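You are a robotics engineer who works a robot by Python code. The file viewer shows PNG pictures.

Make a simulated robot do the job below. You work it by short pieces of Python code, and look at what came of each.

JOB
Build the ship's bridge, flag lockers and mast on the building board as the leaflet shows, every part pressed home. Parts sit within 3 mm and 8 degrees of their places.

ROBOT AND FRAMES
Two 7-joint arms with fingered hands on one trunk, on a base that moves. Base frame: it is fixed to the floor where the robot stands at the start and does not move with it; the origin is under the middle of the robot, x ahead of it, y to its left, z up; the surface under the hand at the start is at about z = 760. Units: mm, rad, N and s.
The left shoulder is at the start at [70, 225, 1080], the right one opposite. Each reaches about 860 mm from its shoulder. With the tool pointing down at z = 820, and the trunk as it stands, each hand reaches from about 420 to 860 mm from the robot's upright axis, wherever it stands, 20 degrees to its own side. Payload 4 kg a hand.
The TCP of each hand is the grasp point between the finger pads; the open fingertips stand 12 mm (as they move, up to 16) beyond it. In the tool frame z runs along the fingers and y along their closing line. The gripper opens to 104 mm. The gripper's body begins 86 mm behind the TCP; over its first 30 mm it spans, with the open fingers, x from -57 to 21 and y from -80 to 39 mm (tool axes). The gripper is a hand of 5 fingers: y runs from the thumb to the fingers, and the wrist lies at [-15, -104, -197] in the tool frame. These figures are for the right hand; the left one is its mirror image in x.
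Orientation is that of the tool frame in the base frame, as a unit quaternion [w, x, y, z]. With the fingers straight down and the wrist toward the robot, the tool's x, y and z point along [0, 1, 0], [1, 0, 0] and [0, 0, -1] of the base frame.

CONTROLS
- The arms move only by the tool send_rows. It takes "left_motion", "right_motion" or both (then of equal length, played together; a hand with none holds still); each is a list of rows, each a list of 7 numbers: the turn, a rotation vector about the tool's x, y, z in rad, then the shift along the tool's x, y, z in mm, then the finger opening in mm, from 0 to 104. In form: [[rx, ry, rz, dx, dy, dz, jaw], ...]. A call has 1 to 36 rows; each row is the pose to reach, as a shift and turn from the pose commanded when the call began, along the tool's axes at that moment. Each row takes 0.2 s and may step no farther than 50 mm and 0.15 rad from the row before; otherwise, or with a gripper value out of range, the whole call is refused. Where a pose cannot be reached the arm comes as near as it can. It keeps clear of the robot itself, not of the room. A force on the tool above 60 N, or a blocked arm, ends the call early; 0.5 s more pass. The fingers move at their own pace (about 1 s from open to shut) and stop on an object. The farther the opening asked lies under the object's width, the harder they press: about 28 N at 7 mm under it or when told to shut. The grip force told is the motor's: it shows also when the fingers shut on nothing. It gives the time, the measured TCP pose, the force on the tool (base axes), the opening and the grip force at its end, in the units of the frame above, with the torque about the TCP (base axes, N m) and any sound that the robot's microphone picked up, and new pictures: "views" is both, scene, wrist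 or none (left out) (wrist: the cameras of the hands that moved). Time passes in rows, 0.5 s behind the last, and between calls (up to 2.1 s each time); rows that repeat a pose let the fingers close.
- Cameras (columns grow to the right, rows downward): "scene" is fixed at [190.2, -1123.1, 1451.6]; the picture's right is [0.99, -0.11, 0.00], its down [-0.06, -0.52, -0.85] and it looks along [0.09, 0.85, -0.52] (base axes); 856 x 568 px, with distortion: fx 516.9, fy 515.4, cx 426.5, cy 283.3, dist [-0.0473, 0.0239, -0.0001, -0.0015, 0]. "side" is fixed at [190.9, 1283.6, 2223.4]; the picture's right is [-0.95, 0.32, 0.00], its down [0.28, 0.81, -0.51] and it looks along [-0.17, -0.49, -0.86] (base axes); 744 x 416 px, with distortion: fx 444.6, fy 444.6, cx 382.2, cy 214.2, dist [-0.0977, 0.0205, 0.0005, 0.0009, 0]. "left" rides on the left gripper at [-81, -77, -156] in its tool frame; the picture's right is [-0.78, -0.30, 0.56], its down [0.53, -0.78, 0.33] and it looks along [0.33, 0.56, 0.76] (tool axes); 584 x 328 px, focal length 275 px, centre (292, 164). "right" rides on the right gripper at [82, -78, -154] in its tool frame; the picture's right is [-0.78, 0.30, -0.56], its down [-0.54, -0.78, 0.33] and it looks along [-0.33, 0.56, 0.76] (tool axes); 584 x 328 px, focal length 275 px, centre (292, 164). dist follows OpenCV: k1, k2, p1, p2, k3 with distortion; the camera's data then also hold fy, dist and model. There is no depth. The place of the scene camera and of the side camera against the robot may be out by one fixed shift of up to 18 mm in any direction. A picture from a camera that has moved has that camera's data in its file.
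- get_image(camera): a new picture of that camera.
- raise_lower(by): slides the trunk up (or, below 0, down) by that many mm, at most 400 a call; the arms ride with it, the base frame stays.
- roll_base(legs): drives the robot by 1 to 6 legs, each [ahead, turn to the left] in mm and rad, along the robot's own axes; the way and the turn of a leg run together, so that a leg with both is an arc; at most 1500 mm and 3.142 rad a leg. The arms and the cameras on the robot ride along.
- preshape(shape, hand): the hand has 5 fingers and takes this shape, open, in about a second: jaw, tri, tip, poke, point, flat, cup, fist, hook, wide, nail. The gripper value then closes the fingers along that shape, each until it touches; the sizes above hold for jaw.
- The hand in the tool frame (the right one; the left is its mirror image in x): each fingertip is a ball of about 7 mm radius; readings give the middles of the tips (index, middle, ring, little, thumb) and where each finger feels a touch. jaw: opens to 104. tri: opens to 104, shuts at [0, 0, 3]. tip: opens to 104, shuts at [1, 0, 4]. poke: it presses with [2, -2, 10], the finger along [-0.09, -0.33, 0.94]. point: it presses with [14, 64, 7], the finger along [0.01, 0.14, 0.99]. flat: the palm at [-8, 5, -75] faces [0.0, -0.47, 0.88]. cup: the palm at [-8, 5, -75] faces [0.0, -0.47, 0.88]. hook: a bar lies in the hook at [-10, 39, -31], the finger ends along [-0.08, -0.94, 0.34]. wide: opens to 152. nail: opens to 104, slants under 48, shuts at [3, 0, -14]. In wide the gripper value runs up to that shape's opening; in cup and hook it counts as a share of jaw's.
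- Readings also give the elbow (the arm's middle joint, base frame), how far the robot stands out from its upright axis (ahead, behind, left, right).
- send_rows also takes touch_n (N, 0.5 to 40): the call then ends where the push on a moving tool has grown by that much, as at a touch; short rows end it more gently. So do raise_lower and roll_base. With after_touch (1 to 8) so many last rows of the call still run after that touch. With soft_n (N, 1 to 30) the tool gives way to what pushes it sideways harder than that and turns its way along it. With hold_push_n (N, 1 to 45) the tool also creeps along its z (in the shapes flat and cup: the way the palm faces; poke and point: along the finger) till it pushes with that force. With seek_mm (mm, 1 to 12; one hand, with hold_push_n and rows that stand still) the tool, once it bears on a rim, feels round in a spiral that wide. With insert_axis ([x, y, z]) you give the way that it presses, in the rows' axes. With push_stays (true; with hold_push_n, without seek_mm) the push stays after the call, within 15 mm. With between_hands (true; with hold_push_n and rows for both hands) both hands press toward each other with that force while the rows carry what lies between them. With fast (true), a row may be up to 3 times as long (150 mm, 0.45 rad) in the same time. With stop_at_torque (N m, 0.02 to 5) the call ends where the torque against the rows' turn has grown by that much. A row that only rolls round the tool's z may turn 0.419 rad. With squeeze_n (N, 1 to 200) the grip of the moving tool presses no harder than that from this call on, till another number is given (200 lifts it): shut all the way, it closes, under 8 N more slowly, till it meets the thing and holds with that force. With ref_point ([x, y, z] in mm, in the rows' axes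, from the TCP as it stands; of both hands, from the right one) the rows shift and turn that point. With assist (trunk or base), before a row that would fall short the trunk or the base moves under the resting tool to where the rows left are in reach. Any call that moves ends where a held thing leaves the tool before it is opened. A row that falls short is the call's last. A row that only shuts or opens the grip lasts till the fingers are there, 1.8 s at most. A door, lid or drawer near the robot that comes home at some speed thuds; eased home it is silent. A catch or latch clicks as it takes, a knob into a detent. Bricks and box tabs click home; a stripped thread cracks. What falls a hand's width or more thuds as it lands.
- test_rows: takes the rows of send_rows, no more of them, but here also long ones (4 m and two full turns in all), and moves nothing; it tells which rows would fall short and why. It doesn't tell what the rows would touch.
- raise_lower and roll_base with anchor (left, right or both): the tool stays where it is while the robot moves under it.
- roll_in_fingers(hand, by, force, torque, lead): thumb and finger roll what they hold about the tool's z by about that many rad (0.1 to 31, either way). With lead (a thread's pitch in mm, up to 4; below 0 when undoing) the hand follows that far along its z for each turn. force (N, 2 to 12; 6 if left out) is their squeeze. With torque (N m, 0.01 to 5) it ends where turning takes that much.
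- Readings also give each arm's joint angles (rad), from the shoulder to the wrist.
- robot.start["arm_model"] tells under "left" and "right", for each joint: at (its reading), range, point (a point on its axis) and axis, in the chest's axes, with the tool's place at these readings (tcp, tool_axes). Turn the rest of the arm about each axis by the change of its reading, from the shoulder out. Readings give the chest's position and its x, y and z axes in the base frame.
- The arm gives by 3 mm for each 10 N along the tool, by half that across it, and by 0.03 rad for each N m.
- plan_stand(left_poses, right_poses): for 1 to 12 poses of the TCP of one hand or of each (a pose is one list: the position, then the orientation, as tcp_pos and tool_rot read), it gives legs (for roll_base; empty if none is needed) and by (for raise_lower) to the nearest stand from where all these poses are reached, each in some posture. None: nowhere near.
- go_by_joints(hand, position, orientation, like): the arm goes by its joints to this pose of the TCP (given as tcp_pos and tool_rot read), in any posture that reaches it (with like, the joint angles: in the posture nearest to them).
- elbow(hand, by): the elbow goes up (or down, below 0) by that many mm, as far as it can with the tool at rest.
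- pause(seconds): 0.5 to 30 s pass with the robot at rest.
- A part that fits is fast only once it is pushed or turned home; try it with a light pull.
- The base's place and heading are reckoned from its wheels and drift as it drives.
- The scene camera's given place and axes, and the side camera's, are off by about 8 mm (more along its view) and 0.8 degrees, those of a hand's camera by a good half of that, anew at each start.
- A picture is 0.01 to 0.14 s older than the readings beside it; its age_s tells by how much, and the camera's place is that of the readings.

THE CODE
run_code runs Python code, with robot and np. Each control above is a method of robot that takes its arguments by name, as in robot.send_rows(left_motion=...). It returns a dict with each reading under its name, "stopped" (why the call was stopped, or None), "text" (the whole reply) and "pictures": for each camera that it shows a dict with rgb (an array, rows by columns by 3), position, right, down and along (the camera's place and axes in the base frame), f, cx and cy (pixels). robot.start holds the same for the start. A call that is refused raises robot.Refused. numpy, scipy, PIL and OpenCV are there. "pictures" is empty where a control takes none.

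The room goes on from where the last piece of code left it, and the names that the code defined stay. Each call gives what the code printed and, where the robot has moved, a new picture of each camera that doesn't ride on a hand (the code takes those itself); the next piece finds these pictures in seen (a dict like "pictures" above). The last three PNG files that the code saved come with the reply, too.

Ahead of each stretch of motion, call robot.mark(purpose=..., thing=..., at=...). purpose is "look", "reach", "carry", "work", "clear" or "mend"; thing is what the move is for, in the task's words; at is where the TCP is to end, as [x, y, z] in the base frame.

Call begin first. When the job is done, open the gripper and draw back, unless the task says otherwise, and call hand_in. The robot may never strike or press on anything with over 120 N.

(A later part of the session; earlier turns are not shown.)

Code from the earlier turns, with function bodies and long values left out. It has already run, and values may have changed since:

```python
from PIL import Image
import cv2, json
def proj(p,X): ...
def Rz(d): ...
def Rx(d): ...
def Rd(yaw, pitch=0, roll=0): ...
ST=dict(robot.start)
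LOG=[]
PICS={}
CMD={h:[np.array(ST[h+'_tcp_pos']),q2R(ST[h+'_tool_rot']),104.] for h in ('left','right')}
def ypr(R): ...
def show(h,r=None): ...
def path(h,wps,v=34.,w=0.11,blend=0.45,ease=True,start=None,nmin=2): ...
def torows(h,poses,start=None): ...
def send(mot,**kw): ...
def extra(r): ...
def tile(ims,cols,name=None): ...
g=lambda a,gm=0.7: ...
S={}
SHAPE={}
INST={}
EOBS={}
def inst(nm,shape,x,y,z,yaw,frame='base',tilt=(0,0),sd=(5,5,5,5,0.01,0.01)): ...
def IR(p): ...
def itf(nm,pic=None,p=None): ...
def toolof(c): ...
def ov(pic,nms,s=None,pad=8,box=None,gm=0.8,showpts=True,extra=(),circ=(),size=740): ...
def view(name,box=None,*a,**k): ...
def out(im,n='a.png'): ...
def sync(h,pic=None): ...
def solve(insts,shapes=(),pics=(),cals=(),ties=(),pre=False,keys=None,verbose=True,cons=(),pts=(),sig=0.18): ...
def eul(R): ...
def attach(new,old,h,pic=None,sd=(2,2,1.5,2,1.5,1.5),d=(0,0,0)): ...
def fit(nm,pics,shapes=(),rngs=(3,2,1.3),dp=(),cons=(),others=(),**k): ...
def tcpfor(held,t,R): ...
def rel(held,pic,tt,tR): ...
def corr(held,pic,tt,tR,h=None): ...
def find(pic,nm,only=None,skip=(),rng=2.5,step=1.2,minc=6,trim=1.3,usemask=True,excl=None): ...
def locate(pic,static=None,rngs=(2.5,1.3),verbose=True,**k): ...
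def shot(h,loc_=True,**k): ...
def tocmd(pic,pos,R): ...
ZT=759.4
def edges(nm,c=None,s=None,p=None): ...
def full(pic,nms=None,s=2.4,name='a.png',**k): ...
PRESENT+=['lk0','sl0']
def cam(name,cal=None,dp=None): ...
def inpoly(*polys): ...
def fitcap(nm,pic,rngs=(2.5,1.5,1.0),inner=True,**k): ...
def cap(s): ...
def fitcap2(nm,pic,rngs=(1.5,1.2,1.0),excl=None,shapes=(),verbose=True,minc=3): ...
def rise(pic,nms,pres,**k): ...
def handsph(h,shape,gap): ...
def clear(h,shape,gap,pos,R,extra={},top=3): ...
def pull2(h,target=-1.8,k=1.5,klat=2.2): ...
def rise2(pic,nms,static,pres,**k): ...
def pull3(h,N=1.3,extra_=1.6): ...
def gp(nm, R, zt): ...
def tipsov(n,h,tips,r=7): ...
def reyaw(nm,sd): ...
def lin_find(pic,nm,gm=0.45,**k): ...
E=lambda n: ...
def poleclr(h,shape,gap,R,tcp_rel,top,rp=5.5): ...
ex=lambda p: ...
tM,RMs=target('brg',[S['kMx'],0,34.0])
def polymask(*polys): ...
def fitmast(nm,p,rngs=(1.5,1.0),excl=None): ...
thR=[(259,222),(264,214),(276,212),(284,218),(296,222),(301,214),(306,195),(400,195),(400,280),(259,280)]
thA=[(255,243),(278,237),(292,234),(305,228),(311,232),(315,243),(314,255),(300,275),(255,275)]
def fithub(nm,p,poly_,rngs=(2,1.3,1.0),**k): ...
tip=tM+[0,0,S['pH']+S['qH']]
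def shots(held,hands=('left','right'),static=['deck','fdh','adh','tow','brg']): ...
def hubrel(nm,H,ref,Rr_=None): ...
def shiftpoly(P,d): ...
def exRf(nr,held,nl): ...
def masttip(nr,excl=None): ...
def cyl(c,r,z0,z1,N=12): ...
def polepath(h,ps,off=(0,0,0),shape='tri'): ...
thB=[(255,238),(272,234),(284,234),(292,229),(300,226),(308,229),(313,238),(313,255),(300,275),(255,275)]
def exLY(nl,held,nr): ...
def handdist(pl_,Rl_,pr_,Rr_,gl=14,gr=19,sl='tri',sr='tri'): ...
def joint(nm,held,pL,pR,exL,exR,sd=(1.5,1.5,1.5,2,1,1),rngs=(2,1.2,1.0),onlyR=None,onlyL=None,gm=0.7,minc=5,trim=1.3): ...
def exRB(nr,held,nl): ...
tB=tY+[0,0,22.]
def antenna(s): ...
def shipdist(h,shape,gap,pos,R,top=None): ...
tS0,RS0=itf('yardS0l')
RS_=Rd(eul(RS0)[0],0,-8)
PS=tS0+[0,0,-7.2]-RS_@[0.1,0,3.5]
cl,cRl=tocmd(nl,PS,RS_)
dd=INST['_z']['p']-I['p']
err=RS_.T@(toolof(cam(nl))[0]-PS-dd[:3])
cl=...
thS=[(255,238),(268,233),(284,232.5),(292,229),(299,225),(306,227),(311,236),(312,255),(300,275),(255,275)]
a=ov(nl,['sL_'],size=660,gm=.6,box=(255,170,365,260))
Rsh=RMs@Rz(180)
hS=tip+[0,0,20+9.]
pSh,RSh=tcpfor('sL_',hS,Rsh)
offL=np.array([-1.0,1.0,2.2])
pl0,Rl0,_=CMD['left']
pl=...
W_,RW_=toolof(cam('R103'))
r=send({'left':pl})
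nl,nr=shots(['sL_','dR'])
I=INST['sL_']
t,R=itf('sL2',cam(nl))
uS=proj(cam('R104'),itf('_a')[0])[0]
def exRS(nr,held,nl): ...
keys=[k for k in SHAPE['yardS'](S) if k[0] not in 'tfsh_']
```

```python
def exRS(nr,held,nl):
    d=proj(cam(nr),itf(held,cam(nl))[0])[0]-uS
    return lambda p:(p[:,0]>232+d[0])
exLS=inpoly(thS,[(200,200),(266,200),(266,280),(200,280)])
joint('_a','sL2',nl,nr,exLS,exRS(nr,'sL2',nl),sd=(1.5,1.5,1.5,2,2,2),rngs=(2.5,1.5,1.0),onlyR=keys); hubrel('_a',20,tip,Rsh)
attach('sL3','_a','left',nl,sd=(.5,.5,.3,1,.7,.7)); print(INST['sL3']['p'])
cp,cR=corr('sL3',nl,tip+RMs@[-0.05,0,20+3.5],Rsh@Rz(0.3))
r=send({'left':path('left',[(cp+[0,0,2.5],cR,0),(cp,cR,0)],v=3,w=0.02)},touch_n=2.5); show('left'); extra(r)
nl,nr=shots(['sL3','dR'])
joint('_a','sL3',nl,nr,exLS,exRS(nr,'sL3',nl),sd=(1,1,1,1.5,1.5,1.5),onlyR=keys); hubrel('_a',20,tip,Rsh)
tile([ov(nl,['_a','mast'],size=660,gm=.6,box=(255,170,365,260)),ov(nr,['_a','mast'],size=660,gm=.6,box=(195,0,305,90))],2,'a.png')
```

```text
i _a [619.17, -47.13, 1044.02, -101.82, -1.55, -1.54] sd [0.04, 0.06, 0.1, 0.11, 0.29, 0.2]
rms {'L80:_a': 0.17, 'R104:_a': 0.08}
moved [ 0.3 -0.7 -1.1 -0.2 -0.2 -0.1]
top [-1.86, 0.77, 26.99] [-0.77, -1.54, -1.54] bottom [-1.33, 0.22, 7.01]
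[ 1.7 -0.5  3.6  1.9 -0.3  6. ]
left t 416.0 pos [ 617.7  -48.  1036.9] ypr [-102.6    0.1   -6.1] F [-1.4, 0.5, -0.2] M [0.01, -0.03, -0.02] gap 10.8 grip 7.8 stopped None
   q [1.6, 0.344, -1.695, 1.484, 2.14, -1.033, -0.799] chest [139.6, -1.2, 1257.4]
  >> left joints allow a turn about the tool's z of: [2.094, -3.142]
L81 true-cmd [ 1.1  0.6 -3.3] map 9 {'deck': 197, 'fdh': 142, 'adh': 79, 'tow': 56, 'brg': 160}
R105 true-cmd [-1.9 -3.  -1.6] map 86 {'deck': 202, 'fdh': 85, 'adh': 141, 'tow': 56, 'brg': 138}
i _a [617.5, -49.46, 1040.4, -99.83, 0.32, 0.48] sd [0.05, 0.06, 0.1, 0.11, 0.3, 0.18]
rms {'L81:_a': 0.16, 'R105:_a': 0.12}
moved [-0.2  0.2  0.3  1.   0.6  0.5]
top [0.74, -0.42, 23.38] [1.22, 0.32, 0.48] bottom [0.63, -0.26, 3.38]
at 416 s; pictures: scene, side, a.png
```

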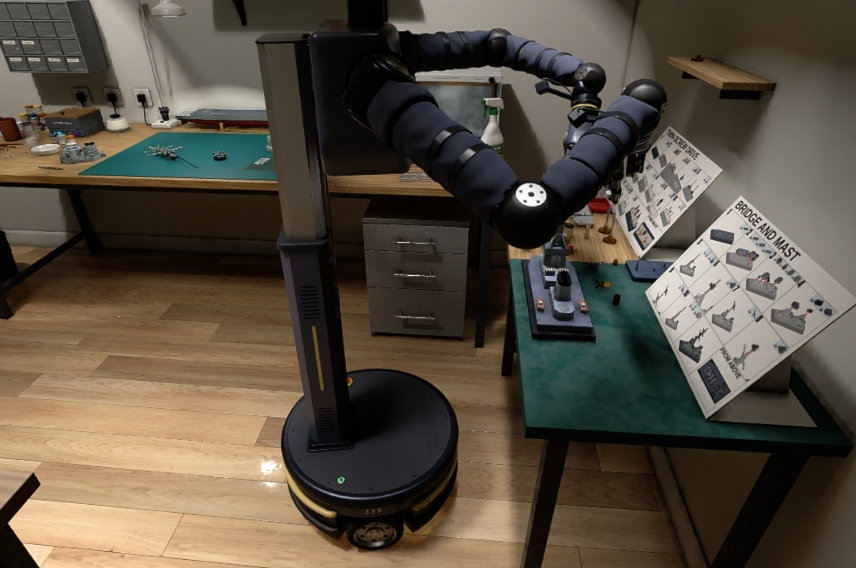

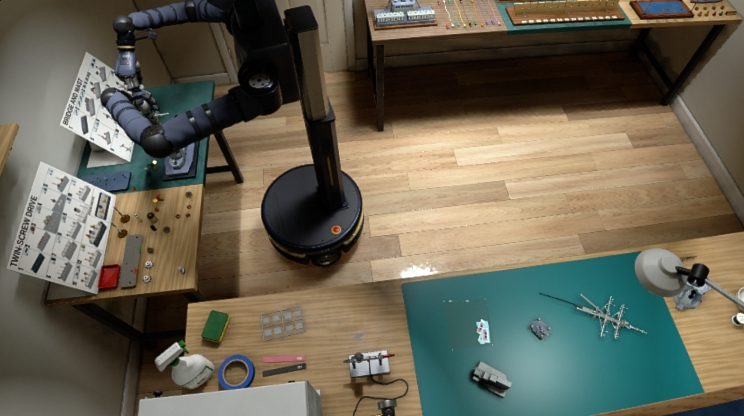

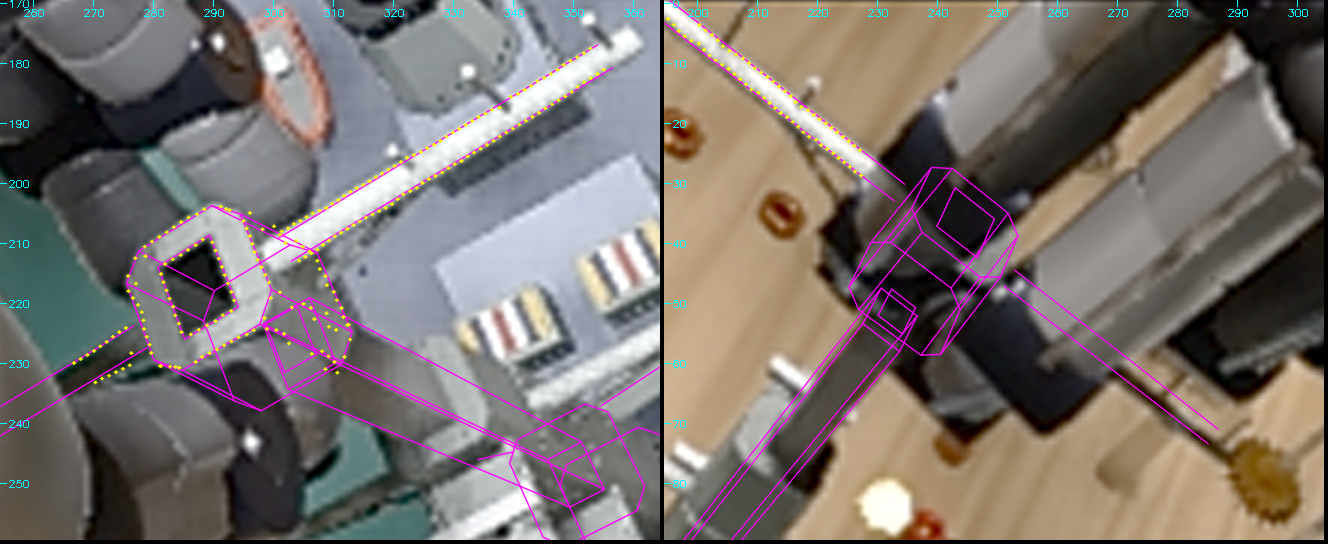

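```python
attach('sL4','_a','left',nl,sd=(.5,.5,.3,1,.7,.7))
robot.mark(purpose='work',thing='short yard',at=[float(x) for x in pSh-[0,0,50.5]])
cp,cR=corr('sL4',nl,tip+RMs@[-0.15,0,20+2.6],Rsh@Rz(0.4)@Rx(-0.3))
tS_=tB+[0,0,20.]; D=tip[2]+22.6-tS_[2]
ds=[1.2,2.7,4.7,7.5,11.5]+list(np.arange(16.5,D-4,5))+[D-3.5,D-1,D+1,D+2.7,D+4.4,D+6,D+7.5]
ps=[(cp,cR,0)]+[(cp-[0,0,d],cR,0) for d in ds]; print(len(ps),D)
r=send({'left':ps},touch_n=7.5); show('left'); extra(r); print(ST['left_fingertips'],r.get('left_touch'))
nl,nr=shots(['sL4','dR'])
t,R=itf('sL4',cam(nl)); inst('_a','yardS',*t,0); INST['_a']['p'][3:]=eul(R); hubrel('_a',20,tB,Rsh)
inst('yardS','yardS',*tS_,eul(Rsh)[0],sd=(.7,.7,.7,.5,.05,.05))
tile([ov(nl,['yardS','mast','colB'],size=660,gm=.6,box=(235,160,385,290)),ov(nr,['yardS','colB','mast','yardL','brg'],size=660,gm=.6,box=(135,20,285,150))],2,'a.png')
```

```text
18 44.072541846721265
STOPPED: stopped in row 18 (left hand): the force on the tool changed by as much as was asked; the commanded pose now lies on the row's line, as far along as the tool got
left t 420.2 pos [617.4 -47.  991.8] ypr [-103.5    0.2   -6.7] F [0.1, -0.3, 2.1] M [0.03, 0.0, 0.01] gap 11.0 grip 10.7 stopped stopped in row 18 (left hand): the force on the tool changed by as much as was asked; the commanded pose now lies on the row's line, as far along as the tool got
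   q [1.522, 0.326, -1.721, 1.44, 2.119, -1.005, -0.864] chest [139.9, -1.3, 1257.5]
  >> left joints allow a turn about the tool's z of: [2.094, -0.698]
  >> heard: pop
  >> stopped in row 18 (left hand): the force on the tool changed by as much as was asked; the commanded pose now lies on the row's line, as far along as the tool got
[[-9.5, 13.1, 4.2], [9.7, 12.1, 3.9], [25.2, -3.9, -66.4], [37.3, -5.7, -70.2], [-0.7, -12.5, 3.0]] [[-6.1, 8.7, 2.9], [5.8, 9.1, 4.4], None, None, [-0.3, -6.1, 3.2]]
L82 true-cmd [0.8 0.4 4. ] map 25 {'deck': 182, 'fdh': 151, 'adh': 84, 'tow': 69, 'brg': 183}
R106 true-cmd [-1.9 -3.1 -1.8] map 86 {'deck': 201, 'fdh': 85, 'adh': 144, 'tow': 52, 'brg': 141}
top [0.36, -0.26, 19.76] [0.46, 0.35, -0.35] bottom [0.24, -0.38, -0.24]
at 420 s; pictures: scene, side, a.png
```

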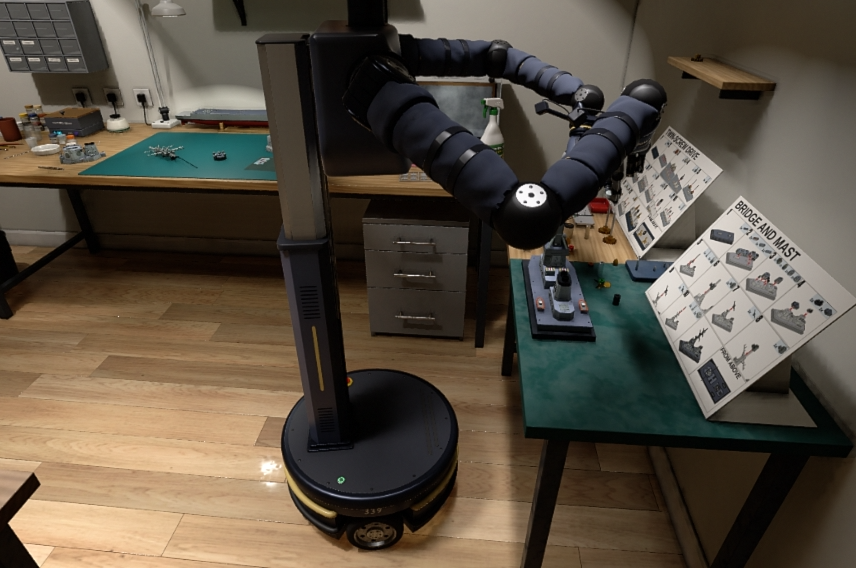

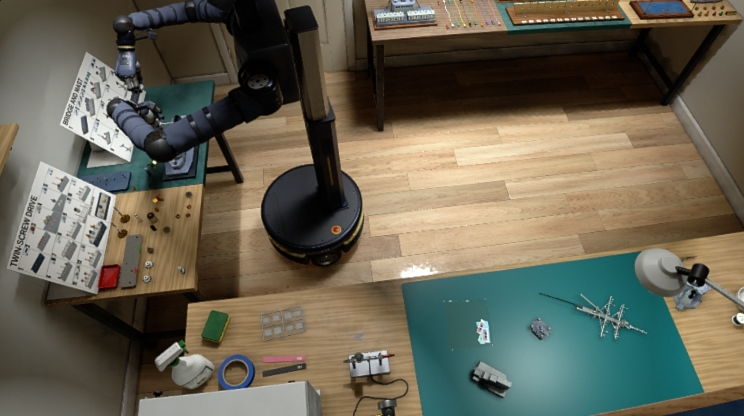

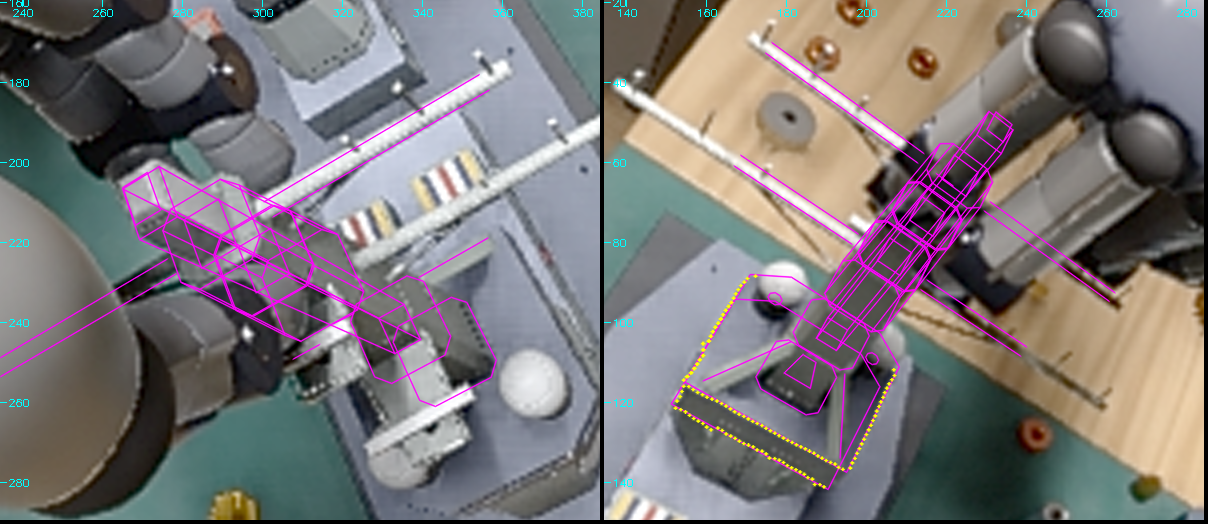

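```python
PRESENT.append('yardS')
robot.mark(purpose='clear',thing='short yard',at=[618.,-47.,1040.])
sync('left'); CMD['left'][2]=0; p,R,_=CMD['left']
ps=[(p+[0,0,0.5],R,27),(p+[0,0,1.2],R,27)]+path('left',[(p+[0,0,48],R,27)],start=[p+[0,0,1.2],R,27],v=16)
r=send({'left':ps}); show('left'); extra(r)
nl,nr=shots(['dR'],static=['deck','fdh','adh'])
def lifted(pics,nms,static=['deck','fdh','adh']):
    sv={p:list(PICS[p]['present']) for p in pics}
    for nm in nms:
        I=INST[nm]; INST['_t']=dict(I,p=I['p'].copy(),p0=I['p'].copy(),sd=np.array([.5,.5,2,1.,1.5,1.5]))
        for p in pics: PICS[p]['present']=[x for x in sv[p] if x!=nm]
        for rg in(1.8,1.2,1.0):
            for p in pics: find(p,'_t',rng=rg,minc=4)
            solve(['_t'],keys=[(p,'_t') for p in pics],verbose=False)
        d=INST['_t']['p']-I['p']; print(pics,nm,(RMs.T@d[:3]).round(2).tolist(),d[3:].round(2).tolist(),[sum(len(v) for v in EOBS[(p,'_t')].values()) for p in pics])
        for p in pics: del EOBS[(p,'_t')]
    for p in pics: PICS[p]['present']=sv[p]
for p in('R103','R105','R106','L81','L82'): locate(p,static=['deck','fdh','adh'],verbose=False)
for pics in(['R103'],['R105'],['R106'],[nr],['L81'],[nl],[nl,nr]): lifted(pics,['tow','brg','mast'])
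tile([view(p,(135,20,285,160),4.5,gm=.6) for p in('R103',nr)],2,'a.png')
```

```text
left t 422.8 pos [ 616.3  -46.3 1039.7] ypr [-103.5    0.2   -6.7] F [0.1, -0.3, 0.6] M [0.0, -0.03, 0.01] gap 27.5 grip 0.1 stopped None
   q [1.587, 0.34, -1.667, 1.468, 2.138, -1.072, -0.806] chest [139.9, -1.3, 1257.6]
  >> left joints allow a turn about the tool's z of: [2.094, -3.142]
L83 true-cmd [ 0.  -0.2 -1. ] map 10 {'deck': 192, 'fdh': 142, 'adh': 84}
R107 true-cmd [-2.1 -3.  -1.5] map 87 {'deck': 200, 'fdh': 85, 'adh': 143}
['R103'] tow [0.17, -0.13, 0.38] [0.07, 0.93, -0.07] [56]
['R103'] brg [0.37, -0.35, -0.53] [0.31, -1.01, -0.72] [137]
['R103'] mast [0.11, 0.36, 0.32] [1.11, 0.26, 0.37] [93]
['R105'] tow [0.08, 0.03, 0.32] [-0.06, 0.8, -0.38] [56]
['R105'] brg [-0.37, 0.18, 0.8] [0.99, -0.74, -0.26] [140]
['R105'] mast [-0.05, 0.3, 0.52] [-1.95, 0.21, 0.38] [88]
['R106'] tow [0.31, 0.28, -0.23] [0.11, 0.62, -0.85] [55]
['R106'] brg [-0.06, 0.33, -0.04] [1.39, -0.6, -0.58] [140]
['R106'] mast [-0.06, -0.38, 0.02] [1.51, 0.22, -0.07] [79]
['R107'] tow [0.17, -0.22, 0.15] [-0.04, 0.7, 0.07] [53]
['R107'] brg [-0.35, 0.21, 0.48] [1.31, -0.48, 0.06] [139]
['R107'] mast [0.02, 0.3, 0.37] [1.09, 0.23, 0.2] [63]
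['L81'] tow [-0.62, -0.05, 0.63] [-0.71, -1.71, 1.57] [57]
['L81'] brg [-0.18, 0.08, 1.29] [0.34, 1.17, -0.06] [162]
['L81'] mast [0.03, -0.2, 0.49] [0.55, -0.02, -0.09] [64]
['L83'] tow [-0.13, -0.17, 2.58] [-0.98, -1.12, 2.37] [64]
['L83'] brg [0.27, 0.3, 3.04] [0.6, 0.59, 0.27] [159]
['L83'] mast [0.11, 0.36, 2.03] [-0.93, 0.04, -0.07] [59]
['L83', 'R107'] tow [0.03, -0.65, 0.04] [-0.13, -0.31, 1.8] [59, 53]
['L83', 'R107'] brg [-0.19, 0.1, 0.28] [1.14, -0.12, 0.09] [157, 135]
['L83', 'R107'] mast [-0.28, 0.24, 0.94] [-0.26, 0.04, 0.07] [61, 68]
at 423 s; pictures: scene, side, a.png
```

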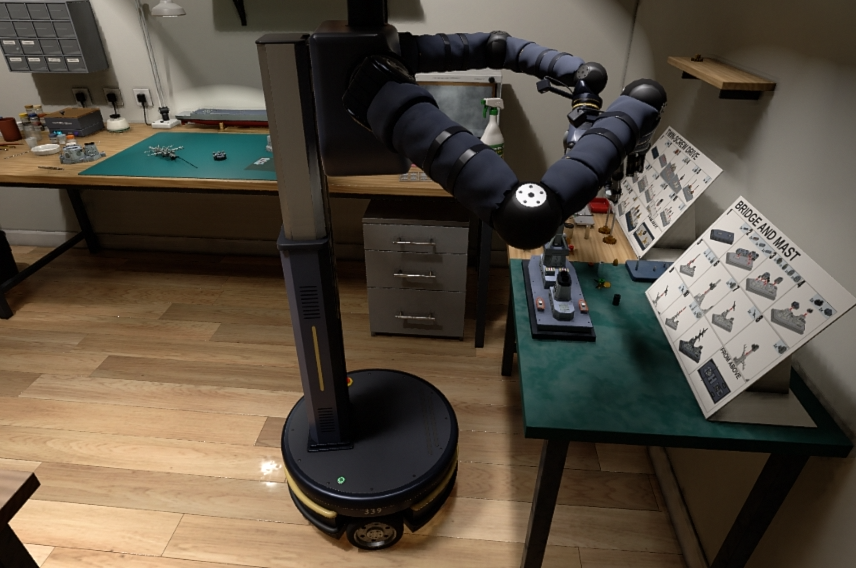

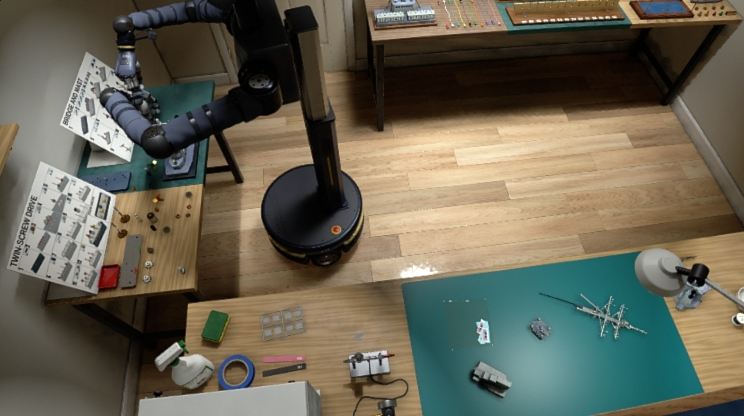

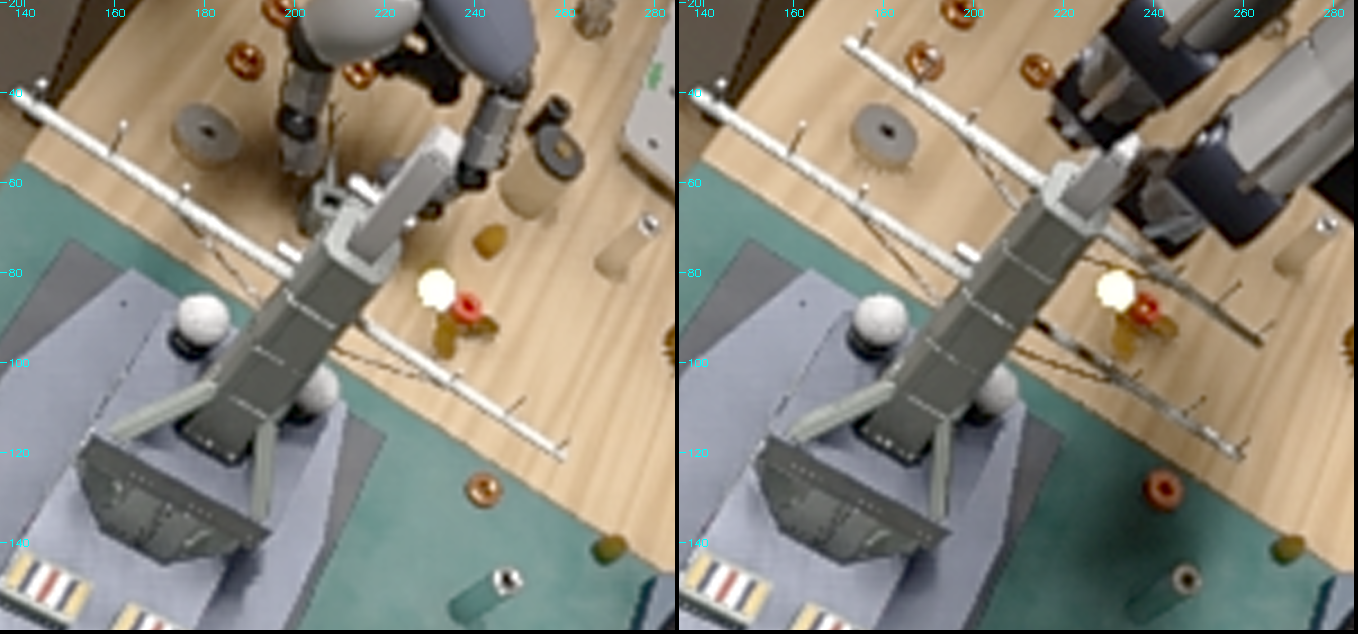

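```python
def pshift(a,b,box):
    x0,y0,x1,y1=box; A=cv2.GaussianBlur(g(PICS[a]['rgb'],.7).astype(np.float32).mean(2),(0,0),0.6); B=cv2.GaussianBlur(g(PICS[b]['rgb'],.7).astype(np.float32).mean(2),(0,0),0.6)
    W_=np.array([[1,0,x0],[0,1,y0]],np.float32)
    try: cc,W_=cv2.findTransformECC(A[y0:y1,x0:x1],B,W_,cv2.MOTION_TRANSLATION,(3,100,1e-5),None,1)
    except Exception as e: return None
    return (W_[:,2]-[x0,y0]).round(2).tolist(),round(cc,3)
boxes={'lockP':(132,140,158,160),'fdhaft':(118,160,170,192),'funnel':(100,195,145,240),'deckbow':(140,70,168,95),'tower':(160,130,186,146),'brgaftP':(150,112,166,130),'brgaftS':(180,128,198,142),'radP':(171,82,188,100),'foot':(176,106,192,123),'strutP':(163,104,180,118),'hubs':(194,82,210,102),'yardLP':(140,36,166,58),'yardLS':(238,104,262,124)}
for a in('R103','R105','R106'):
    print(a,'-> R107'); 
    for k,b in boxes.items(): print('   ',k,pshift(a,'R107',b))
c=cam('R107'); print(proj(c,tM+[0,0,1])-proj(c,tM))
```

```text
R103 -> R107
    lockP ([-0.04, -0.01], 0.995)
    fdhaft ([-0.08, -0.01], 0.997)
    funnel ([-0.06, 0.06], 0.997)
    deckbow ([0.01, 0.12], 0.973)
    tower ([0.06, 0.06], 0.989)
    brgaftP ([-0.02, -0.09], 0.977)
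    brgaftS ([0.14, 0.38], 0.965)
    radP ([-0.26, -0.22], 0.975)
    foot ([-0.16, -0.01], 0.992)
    strutP ([-0.34, 0.14], 0.995)
    hubs ([-0.06, 0.08], 0.964)
    yardLP ([0.07, -0.17], 0.941)
    yardLS ([0.1, 0.78], 0.56)
R105 -> R107
    lockP ([0.11, 0.07], 0.994)
    fdhaft ([0.11, 0.07], 0.999)
    funnel ([0.08, 0.04], 0.996)
    deckbow ([0.05, 0.06], 0.999)
    tower ([0.03, 0.08], 0.991)
    brgaftP ([-0.04, 0.03], 0.991)
    brgaftS ([-0.03, 0.05], 0.985)
    radP ([-0.12, -0.05], 0.997)
    foot ([-0.15, 0.03], 0.994)
    strutP ([0.17, -0.12], 0.996)
    hubs ([0.03, 0.08], 0.963)
    yardLP ([0.16, -0.05], 0.996)
    yardLS ([0.14, 0.14], 0.967)
R106 -> R107
    lockP ([-0.03, 0.13], 0.991)
    fdhaft ([-0.05, 0.14], 0.995)
    funnel ([-0.04, 0.14], 0.996)
    deckbow ([-0.03, 0.12], 0.998)
    tower ([-0.23, 0.18], 0.984)
    brgaftP ([0.07, 0.08], 0.989)
    brgaftS ([-0.25, 0.01], 0.871)
    radP ([0.07, 0.11], 0.996)
    foot ([-0.12, 0.03], 0.988)
    strutP ([-0.08, 0.07], 0.998)
    hubs ([0.44, 0.37], 0.848)
    yardLP ([0.27, -0.24], 0.987)
    yardLS ([-0.12, 0.71], 0.858)
[[ 0.3 -0.3]]
at 423 s; pictures: none, as the robot has not moved
```

```python
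tN0,RN0=itf('ant0'); tN0=np.r_[tN0[:2],ZT+12.2]; RN=Rd(eul(RN0)[0]-90,0,3); PN=np.r_[tN0[:2],ZT+10.2]-RN@[0,0,3.6]
offL=np.array([0.3,3.0,3.5]); p,R,_=CMD['left']
ps=path('left',[(p+RMs@[25,0,12],R,27),((640,230,990),Rd(-50,0,0),27),(PN+offL+[0,-8,80],RN,25),(PN+offL+[0,0,44],RN,25)],v=36,w=0.12)
print(len(ps),[shipdist('left','tri',21,q,R_,top=True)[1] for q,R_,j in ps[:8]],robot.test_rows(left_motion=torows('left',ps))['text'][:30])
robot.mark(purpose='reach',thing='top antenna',at=[float(x) for x in PN])
r=send({'left':ps}); show('left'); extra(r); print(ST['left_fingertips'])
nl=shot('left'); nr=shots(['dR'],hands=('right',),static=['deck','fdh','adh'])[0]
I=INST['ant0']; INST['ant0l']=dict(I,p=I['p'].copy(),p0=I['p'].copy(),sd=np.array([2,2,1,2,.01,.01])); INST['ant0l']['p'][2]=INST['ant0l']['p0'][2]=ZT+12.2; INST['ant0l']['sd'][2]=.4
fit('ant0l',[nl],rngs=(3,2,1.2,1.0),minc=5,trim=0.6,usemask=False); print(INST['ant0l']['p']-I['p'])
full(nl,['ant0l'],name='b.png')
tile([ov(nl,['ant0l'],size=660,gm=.7,pad=25),ov(nr,['yardS','colB','mast','yardL','brg'],size=660,gm=.6,box=(135,20,285,150))],2,'a.png')
for k,b in boxes.items(): print('   ',k,pshift('R103',nr,b))
```

```text
19 [16, 23, 43, 65, 91, 119, 145, 174] every row is in reach
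left fin
left t 427.1 pos [663.1 462.8 818. ] ypr [-4.9 -0.2  3.2] F [-0.1, -0.3, 0.2] M [-0.01, -0.04, 0.0] gap 26.4 grip 0.0 stopped None
   q [1.274, 1.236, -1.976, 1.504, 0.888, -0.316, 0.74] chest [139.4, -1.0, 1259.4]
  >> left joints allow a turn about the tool's z of: [0.0, -3.142]
[[-8.9, 18.9, 4.2], [8.9, 20.5, 4.0], [25.0, -6.8, -56.0], [37.0, -7.7, -62.1], [0.1, -19.6, 2.7]]
d L84 [0.0, 0.0, 0.0, 0.0, 0.0, 0.0] sd [0.9, 0.9, 0.9, 0.6, 0.6, 0.6]
rms {}
true-cmd [0.93, -1.07, -2.63] [-0.24, -0.22, 0.17]
R108 true-cmd [-2.2 -2.9 -1.5] map 87 {'deck': 201, 'fdh': 85, 'adh': 142}
i ant0l [662.9, 459.14, 771.56, 84.7, -0.0, -0.0] sd [0.12, 0.12, 0.29, 0.41, 0.01, 0.01]
rms {'L84:ant0l': 0.21}
[-0.1 -0.3 -1.4 -0.6  0.   0. ]
    lockP ([0.01, 0.04], 0.993)
    fdhaft ([0.02, 0.12], 0.998)
    funnel ([-0.01, 0.16], 0.996)
    deckbow ([0.07, 0.16], 0.974)
    tower ([0.05, 0.13], 0.989)
    brgaftP ([-0.04, 0.06], 0.988)
    brgaftS ([0.01, 0.1], 0.996)
    radP ([-0.24, -0.11], 0.985)
    foot ([-0.1, 0.12], 0.99)
    strutP ([-0.26, 0.19], 0.996)
    hubs ([-0.04, 0.13], 0.979)
    yardLP ([0.09, -0.1], 0.938)
    yardLS ([-0.1, 0.28], 0.972)
at 427 s; pictures: scene, side, b.png, a.png
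```

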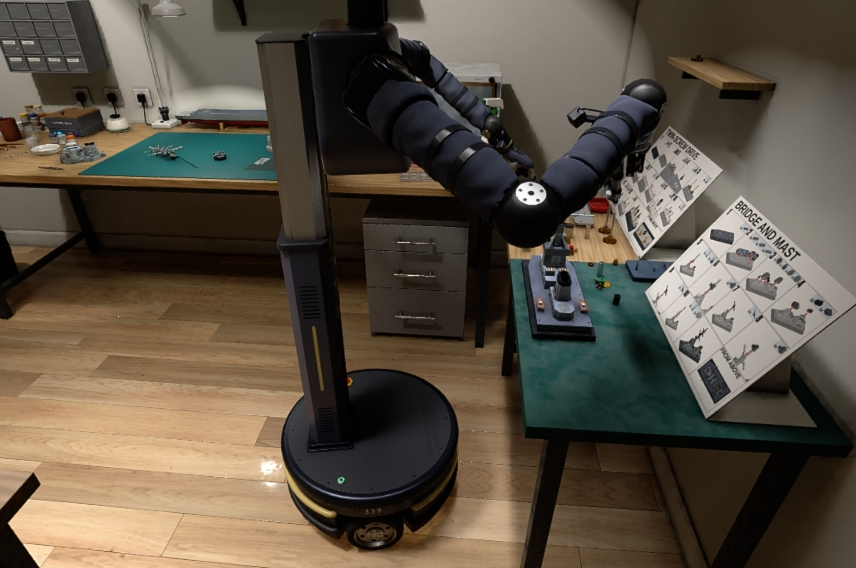

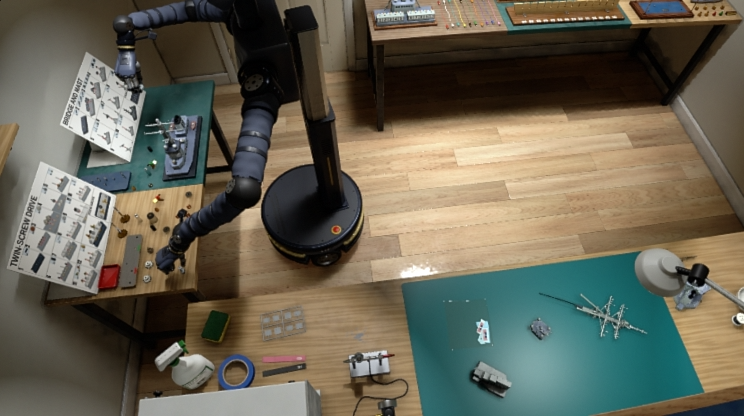

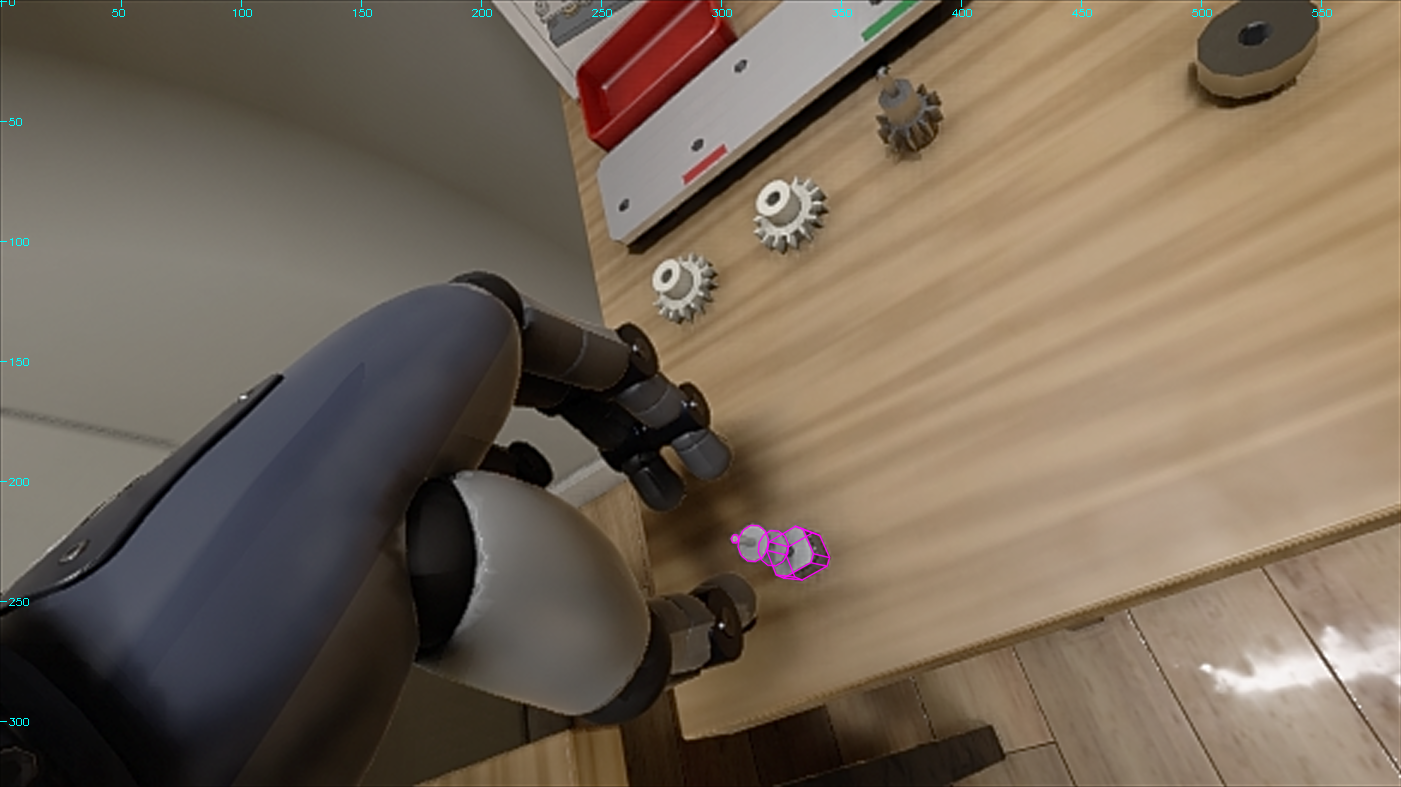

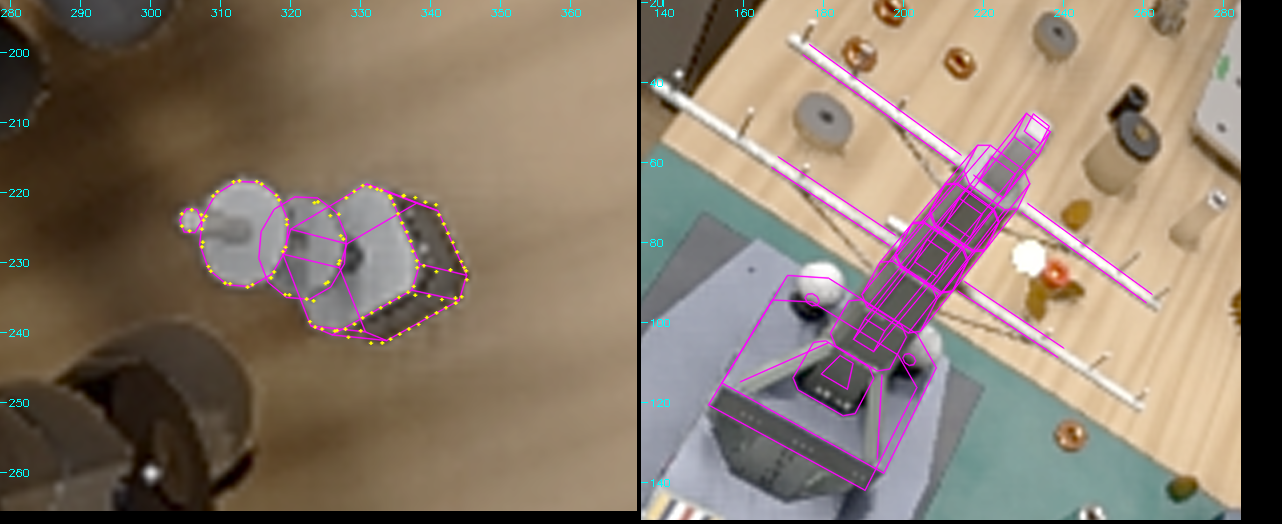

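```python
import inspect
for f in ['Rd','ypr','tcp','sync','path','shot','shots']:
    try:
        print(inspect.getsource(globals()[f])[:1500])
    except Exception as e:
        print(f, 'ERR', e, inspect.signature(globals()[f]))
print(CMD)
show('left'); show('right')
print(INST['dR'],INST['ant0l'])
print(tM,tip,tS_,ZT,PRESENT)
out(view('R108',None,2.2),'a.png'); out(view('L84',None,2.2),'b.png')
Image.fromarray(seen['scene']['rgb']).save('c.png') if 'scene' in seen else None
```

```text
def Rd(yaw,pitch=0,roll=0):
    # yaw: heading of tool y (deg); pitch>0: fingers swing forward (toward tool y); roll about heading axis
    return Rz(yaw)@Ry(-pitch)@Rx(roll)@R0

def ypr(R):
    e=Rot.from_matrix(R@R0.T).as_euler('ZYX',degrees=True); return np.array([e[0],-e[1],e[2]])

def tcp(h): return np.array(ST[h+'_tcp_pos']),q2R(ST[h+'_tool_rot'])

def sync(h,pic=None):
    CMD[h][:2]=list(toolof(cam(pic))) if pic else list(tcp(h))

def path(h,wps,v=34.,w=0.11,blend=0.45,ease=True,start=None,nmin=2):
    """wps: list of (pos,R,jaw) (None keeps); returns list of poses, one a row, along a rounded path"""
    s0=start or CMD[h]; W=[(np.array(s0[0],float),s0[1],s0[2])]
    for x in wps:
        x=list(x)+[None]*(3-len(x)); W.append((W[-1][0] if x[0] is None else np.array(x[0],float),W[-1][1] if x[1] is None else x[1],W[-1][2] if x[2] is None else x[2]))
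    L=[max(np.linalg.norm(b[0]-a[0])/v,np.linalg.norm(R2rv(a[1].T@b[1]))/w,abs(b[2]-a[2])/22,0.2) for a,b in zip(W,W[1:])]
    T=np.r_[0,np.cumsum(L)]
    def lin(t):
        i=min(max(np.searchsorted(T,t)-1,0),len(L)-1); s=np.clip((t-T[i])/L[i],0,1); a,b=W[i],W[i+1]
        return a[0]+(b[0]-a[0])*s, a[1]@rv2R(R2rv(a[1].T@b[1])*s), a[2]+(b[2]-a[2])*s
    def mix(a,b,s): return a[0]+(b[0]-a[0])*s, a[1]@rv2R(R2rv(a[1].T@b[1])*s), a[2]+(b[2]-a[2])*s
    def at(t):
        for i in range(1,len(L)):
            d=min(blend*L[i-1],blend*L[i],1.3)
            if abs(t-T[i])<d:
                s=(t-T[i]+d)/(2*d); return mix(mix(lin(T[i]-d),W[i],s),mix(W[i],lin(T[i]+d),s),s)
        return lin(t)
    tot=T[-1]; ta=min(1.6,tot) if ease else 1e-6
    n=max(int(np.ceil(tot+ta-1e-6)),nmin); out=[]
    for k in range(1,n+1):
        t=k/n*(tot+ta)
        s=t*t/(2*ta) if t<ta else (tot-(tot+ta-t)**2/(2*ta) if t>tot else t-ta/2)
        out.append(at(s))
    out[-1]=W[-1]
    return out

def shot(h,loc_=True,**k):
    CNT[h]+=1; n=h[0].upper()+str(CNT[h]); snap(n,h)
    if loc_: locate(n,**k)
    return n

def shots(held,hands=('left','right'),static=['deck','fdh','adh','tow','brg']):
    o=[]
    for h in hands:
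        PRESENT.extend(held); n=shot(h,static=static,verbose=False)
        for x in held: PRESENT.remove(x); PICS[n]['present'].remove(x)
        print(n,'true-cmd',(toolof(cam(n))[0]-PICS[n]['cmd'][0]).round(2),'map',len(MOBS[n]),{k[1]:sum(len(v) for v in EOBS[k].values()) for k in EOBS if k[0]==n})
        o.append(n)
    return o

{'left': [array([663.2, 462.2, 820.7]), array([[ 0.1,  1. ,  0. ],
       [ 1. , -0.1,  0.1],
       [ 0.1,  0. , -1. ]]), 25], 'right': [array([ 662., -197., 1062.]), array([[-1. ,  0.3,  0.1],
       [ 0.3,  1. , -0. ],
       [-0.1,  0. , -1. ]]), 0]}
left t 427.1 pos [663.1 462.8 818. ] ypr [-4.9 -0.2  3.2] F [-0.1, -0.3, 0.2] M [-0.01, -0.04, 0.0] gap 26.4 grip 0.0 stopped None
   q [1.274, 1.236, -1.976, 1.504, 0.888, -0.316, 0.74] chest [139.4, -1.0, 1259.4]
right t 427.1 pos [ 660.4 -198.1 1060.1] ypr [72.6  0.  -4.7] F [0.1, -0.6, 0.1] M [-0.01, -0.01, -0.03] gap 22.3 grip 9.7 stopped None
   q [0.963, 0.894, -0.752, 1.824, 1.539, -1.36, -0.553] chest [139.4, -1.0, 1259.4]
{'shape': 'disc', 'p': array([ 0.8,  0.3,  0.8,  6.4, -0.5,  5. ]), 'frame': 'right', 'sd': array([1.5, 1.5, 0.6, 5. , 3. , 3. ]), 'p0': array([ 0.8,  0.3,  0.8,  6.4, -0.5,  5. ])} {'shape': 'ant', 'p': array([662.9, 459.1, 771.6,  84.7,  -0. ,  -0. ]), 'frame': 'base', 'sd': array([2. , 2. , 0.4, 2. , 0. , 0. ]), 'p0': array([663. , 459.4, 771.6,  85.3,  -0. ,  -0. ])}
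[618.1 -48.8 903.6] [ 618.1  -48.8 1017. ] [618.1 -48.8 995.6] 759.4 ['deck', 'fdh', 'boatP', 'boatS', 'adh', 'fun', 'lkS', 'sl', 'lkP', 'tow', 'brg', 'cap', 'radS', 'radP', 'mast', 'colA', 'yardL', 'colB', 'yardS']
at 427 s; pictures: a.png, b.png, c.png
```

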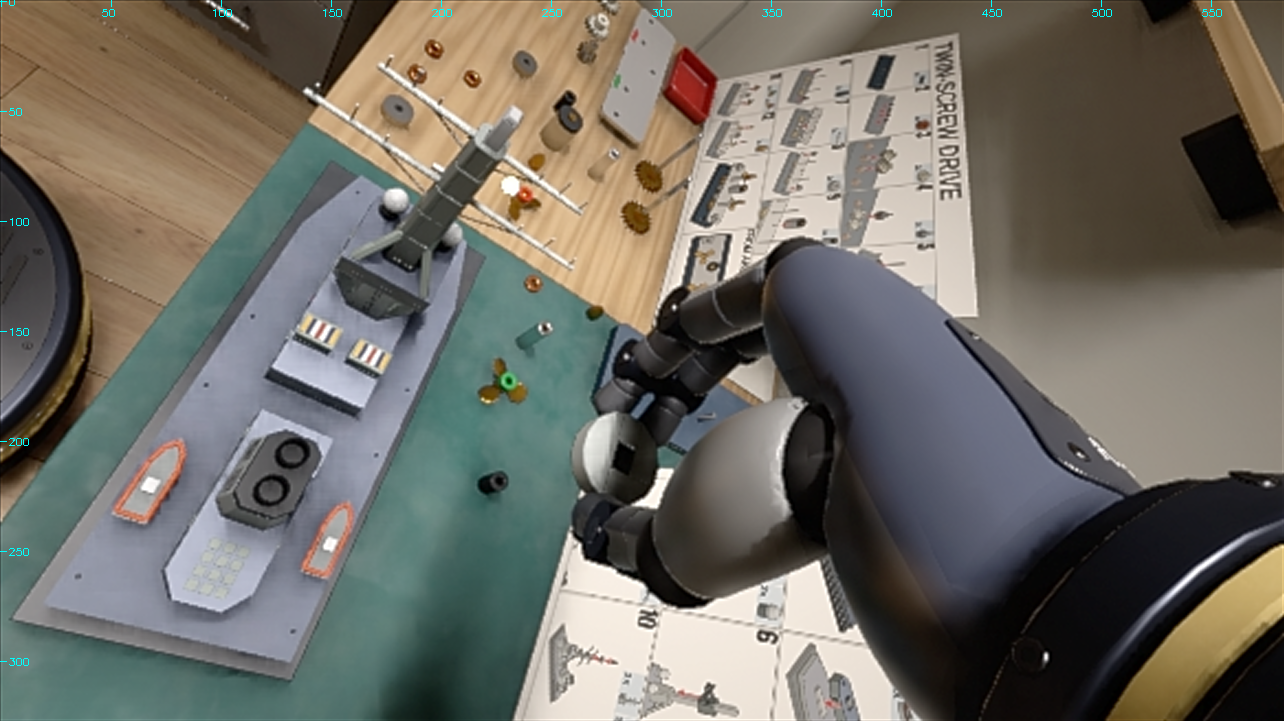

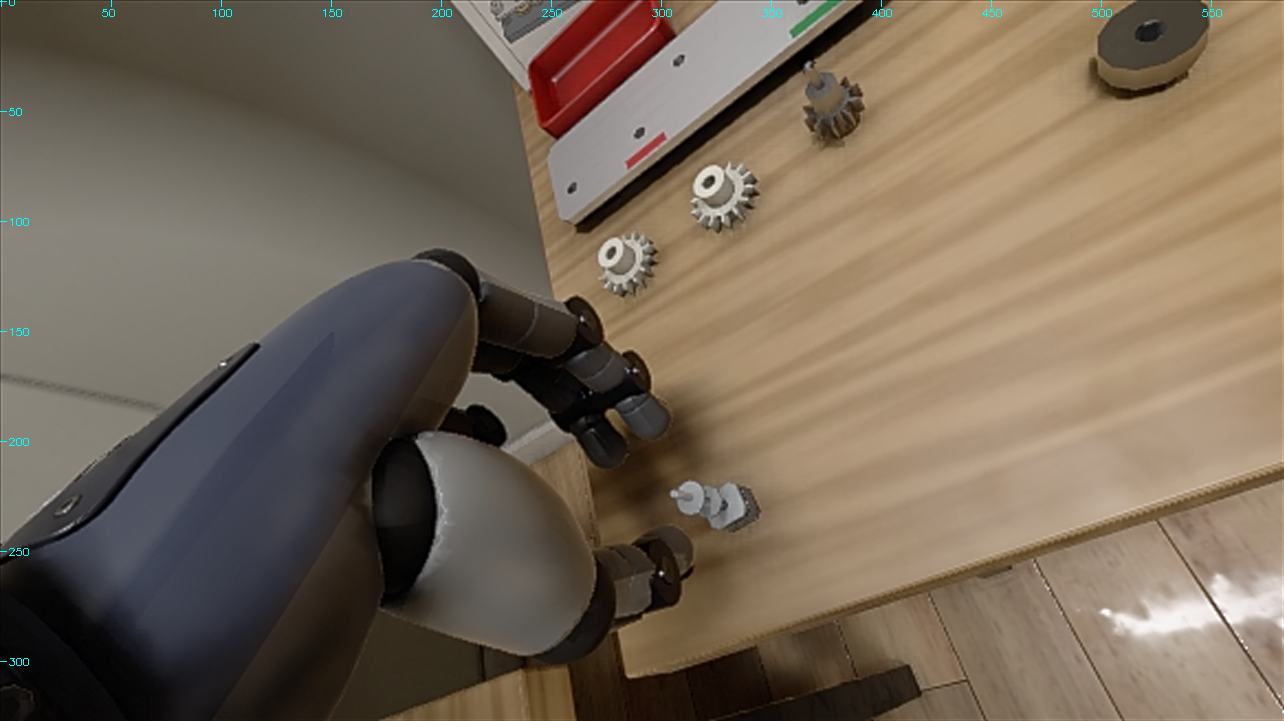

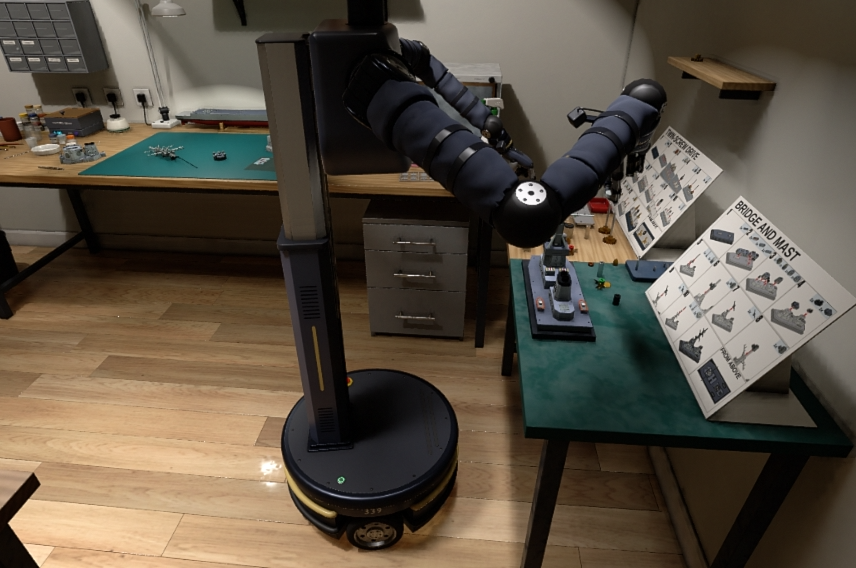

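```python
print(thR,thB,thS,thA)
import copy
print(S['disc'] if 'disc' in S else None, S.get('ant'))
a=ov('R108',['dR'],pad=14,size=700); b=ov('L84',['ant0l'],pad=14,size=700)
tile([a,b],2,'a.png')
print(LOG[-1]['text'])
```

```text
[(259, 222), (264, 214), (276, 212), (284, 218), (296, 222), (301, 214), (306, 195), (400, 195), (400, 280), (259, 280)] [(255, 238), (272, 234), (284, 234), (292, 229), (300, 226), (308, 229), (313, 238), (313, 255), (300, 275), (255, 275)] [(255, 238), (268, 233), (284, 232.5), (292, 229), (299, 225), (306, 227), (311, 236), (312, 255), (300, 275), (255, 275)] [(255, 243), (278, 237), (292, 234), (305, 228), (311, 232), (315, 243), (314, 255), (300, 275), (255, 275)]
None None
time: 427.1
left_tcp_pos: [663.1, 462.8, 818.0]
left_tool_rot: [-0.02, 0.736, 0.676, 0.019]
left_contact_force: [-0.1, -0.3, 0.2]
left_moment: [-0.01, -0.04, 0.0]
left_finger_gap: 26.4
left_grip_force: 0.0
left_shape: tri
left_fingertips: [[-8.9, 18.9, 4.2], [8.9, 20.5, 4.0], [25.0, -6.8, -56.0], [37.0, -7.7, -62.1], [0.1, -19.6, 2.7]]
left_joint angles: [1.274, 1.236, -1.976, 1.504, 0.888, -0.316, 0.74]
left_elbow: [328.4, 528.5, 1213.5]
right_tcp_pos: [660.4, -198.1, 1060.1]
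right_tool_rot: [0.041, 0.151, 0.988, -0.006]
right_contact_force: [0.1, -0.6, 0.1]
right_moment: [-0.01, -0.01, -0.03]
right_finger_gap: 22.3
right_grip_force: 9.7
right_shape: tri
right_fingertips: [[9.0, 17.7, 4.6], [-8.3, 17.8, 4.4], [-25.3, -3.5, -66.2], [-36.5, -3.9, -69.7], [-0.5, -20.0, 3.1]]
right_touch: [[5.8, 14.3, 3.8], [-5.8, 13.1, 4.0], -, -, [1.4, -15.1, 2.9]]
right_joint angles: [0.963, 0.894, -0.752, 1.824, 1.539, -1.36, -0.553]
right_elbow: [396.2, -474.0, 1145.9]
left joints allow a turn about the tool's z of: [0.0, -3.142]
trunk travel left (down, up): [-752.0, 188.0]
robot x, y, heading: [141.1, -1.7, 0.002]
stands out: [584.0, 270.0, 595.0, 555.0]
chest position: [139.4, -1.0, 1259.4]
chest axes: [[1.0, 0.0016, 0.0], [-0.0016, 1.0, -0.0001], [0.0, 0.0001, 1.0]]
at 427 s; pictures: a.png
```

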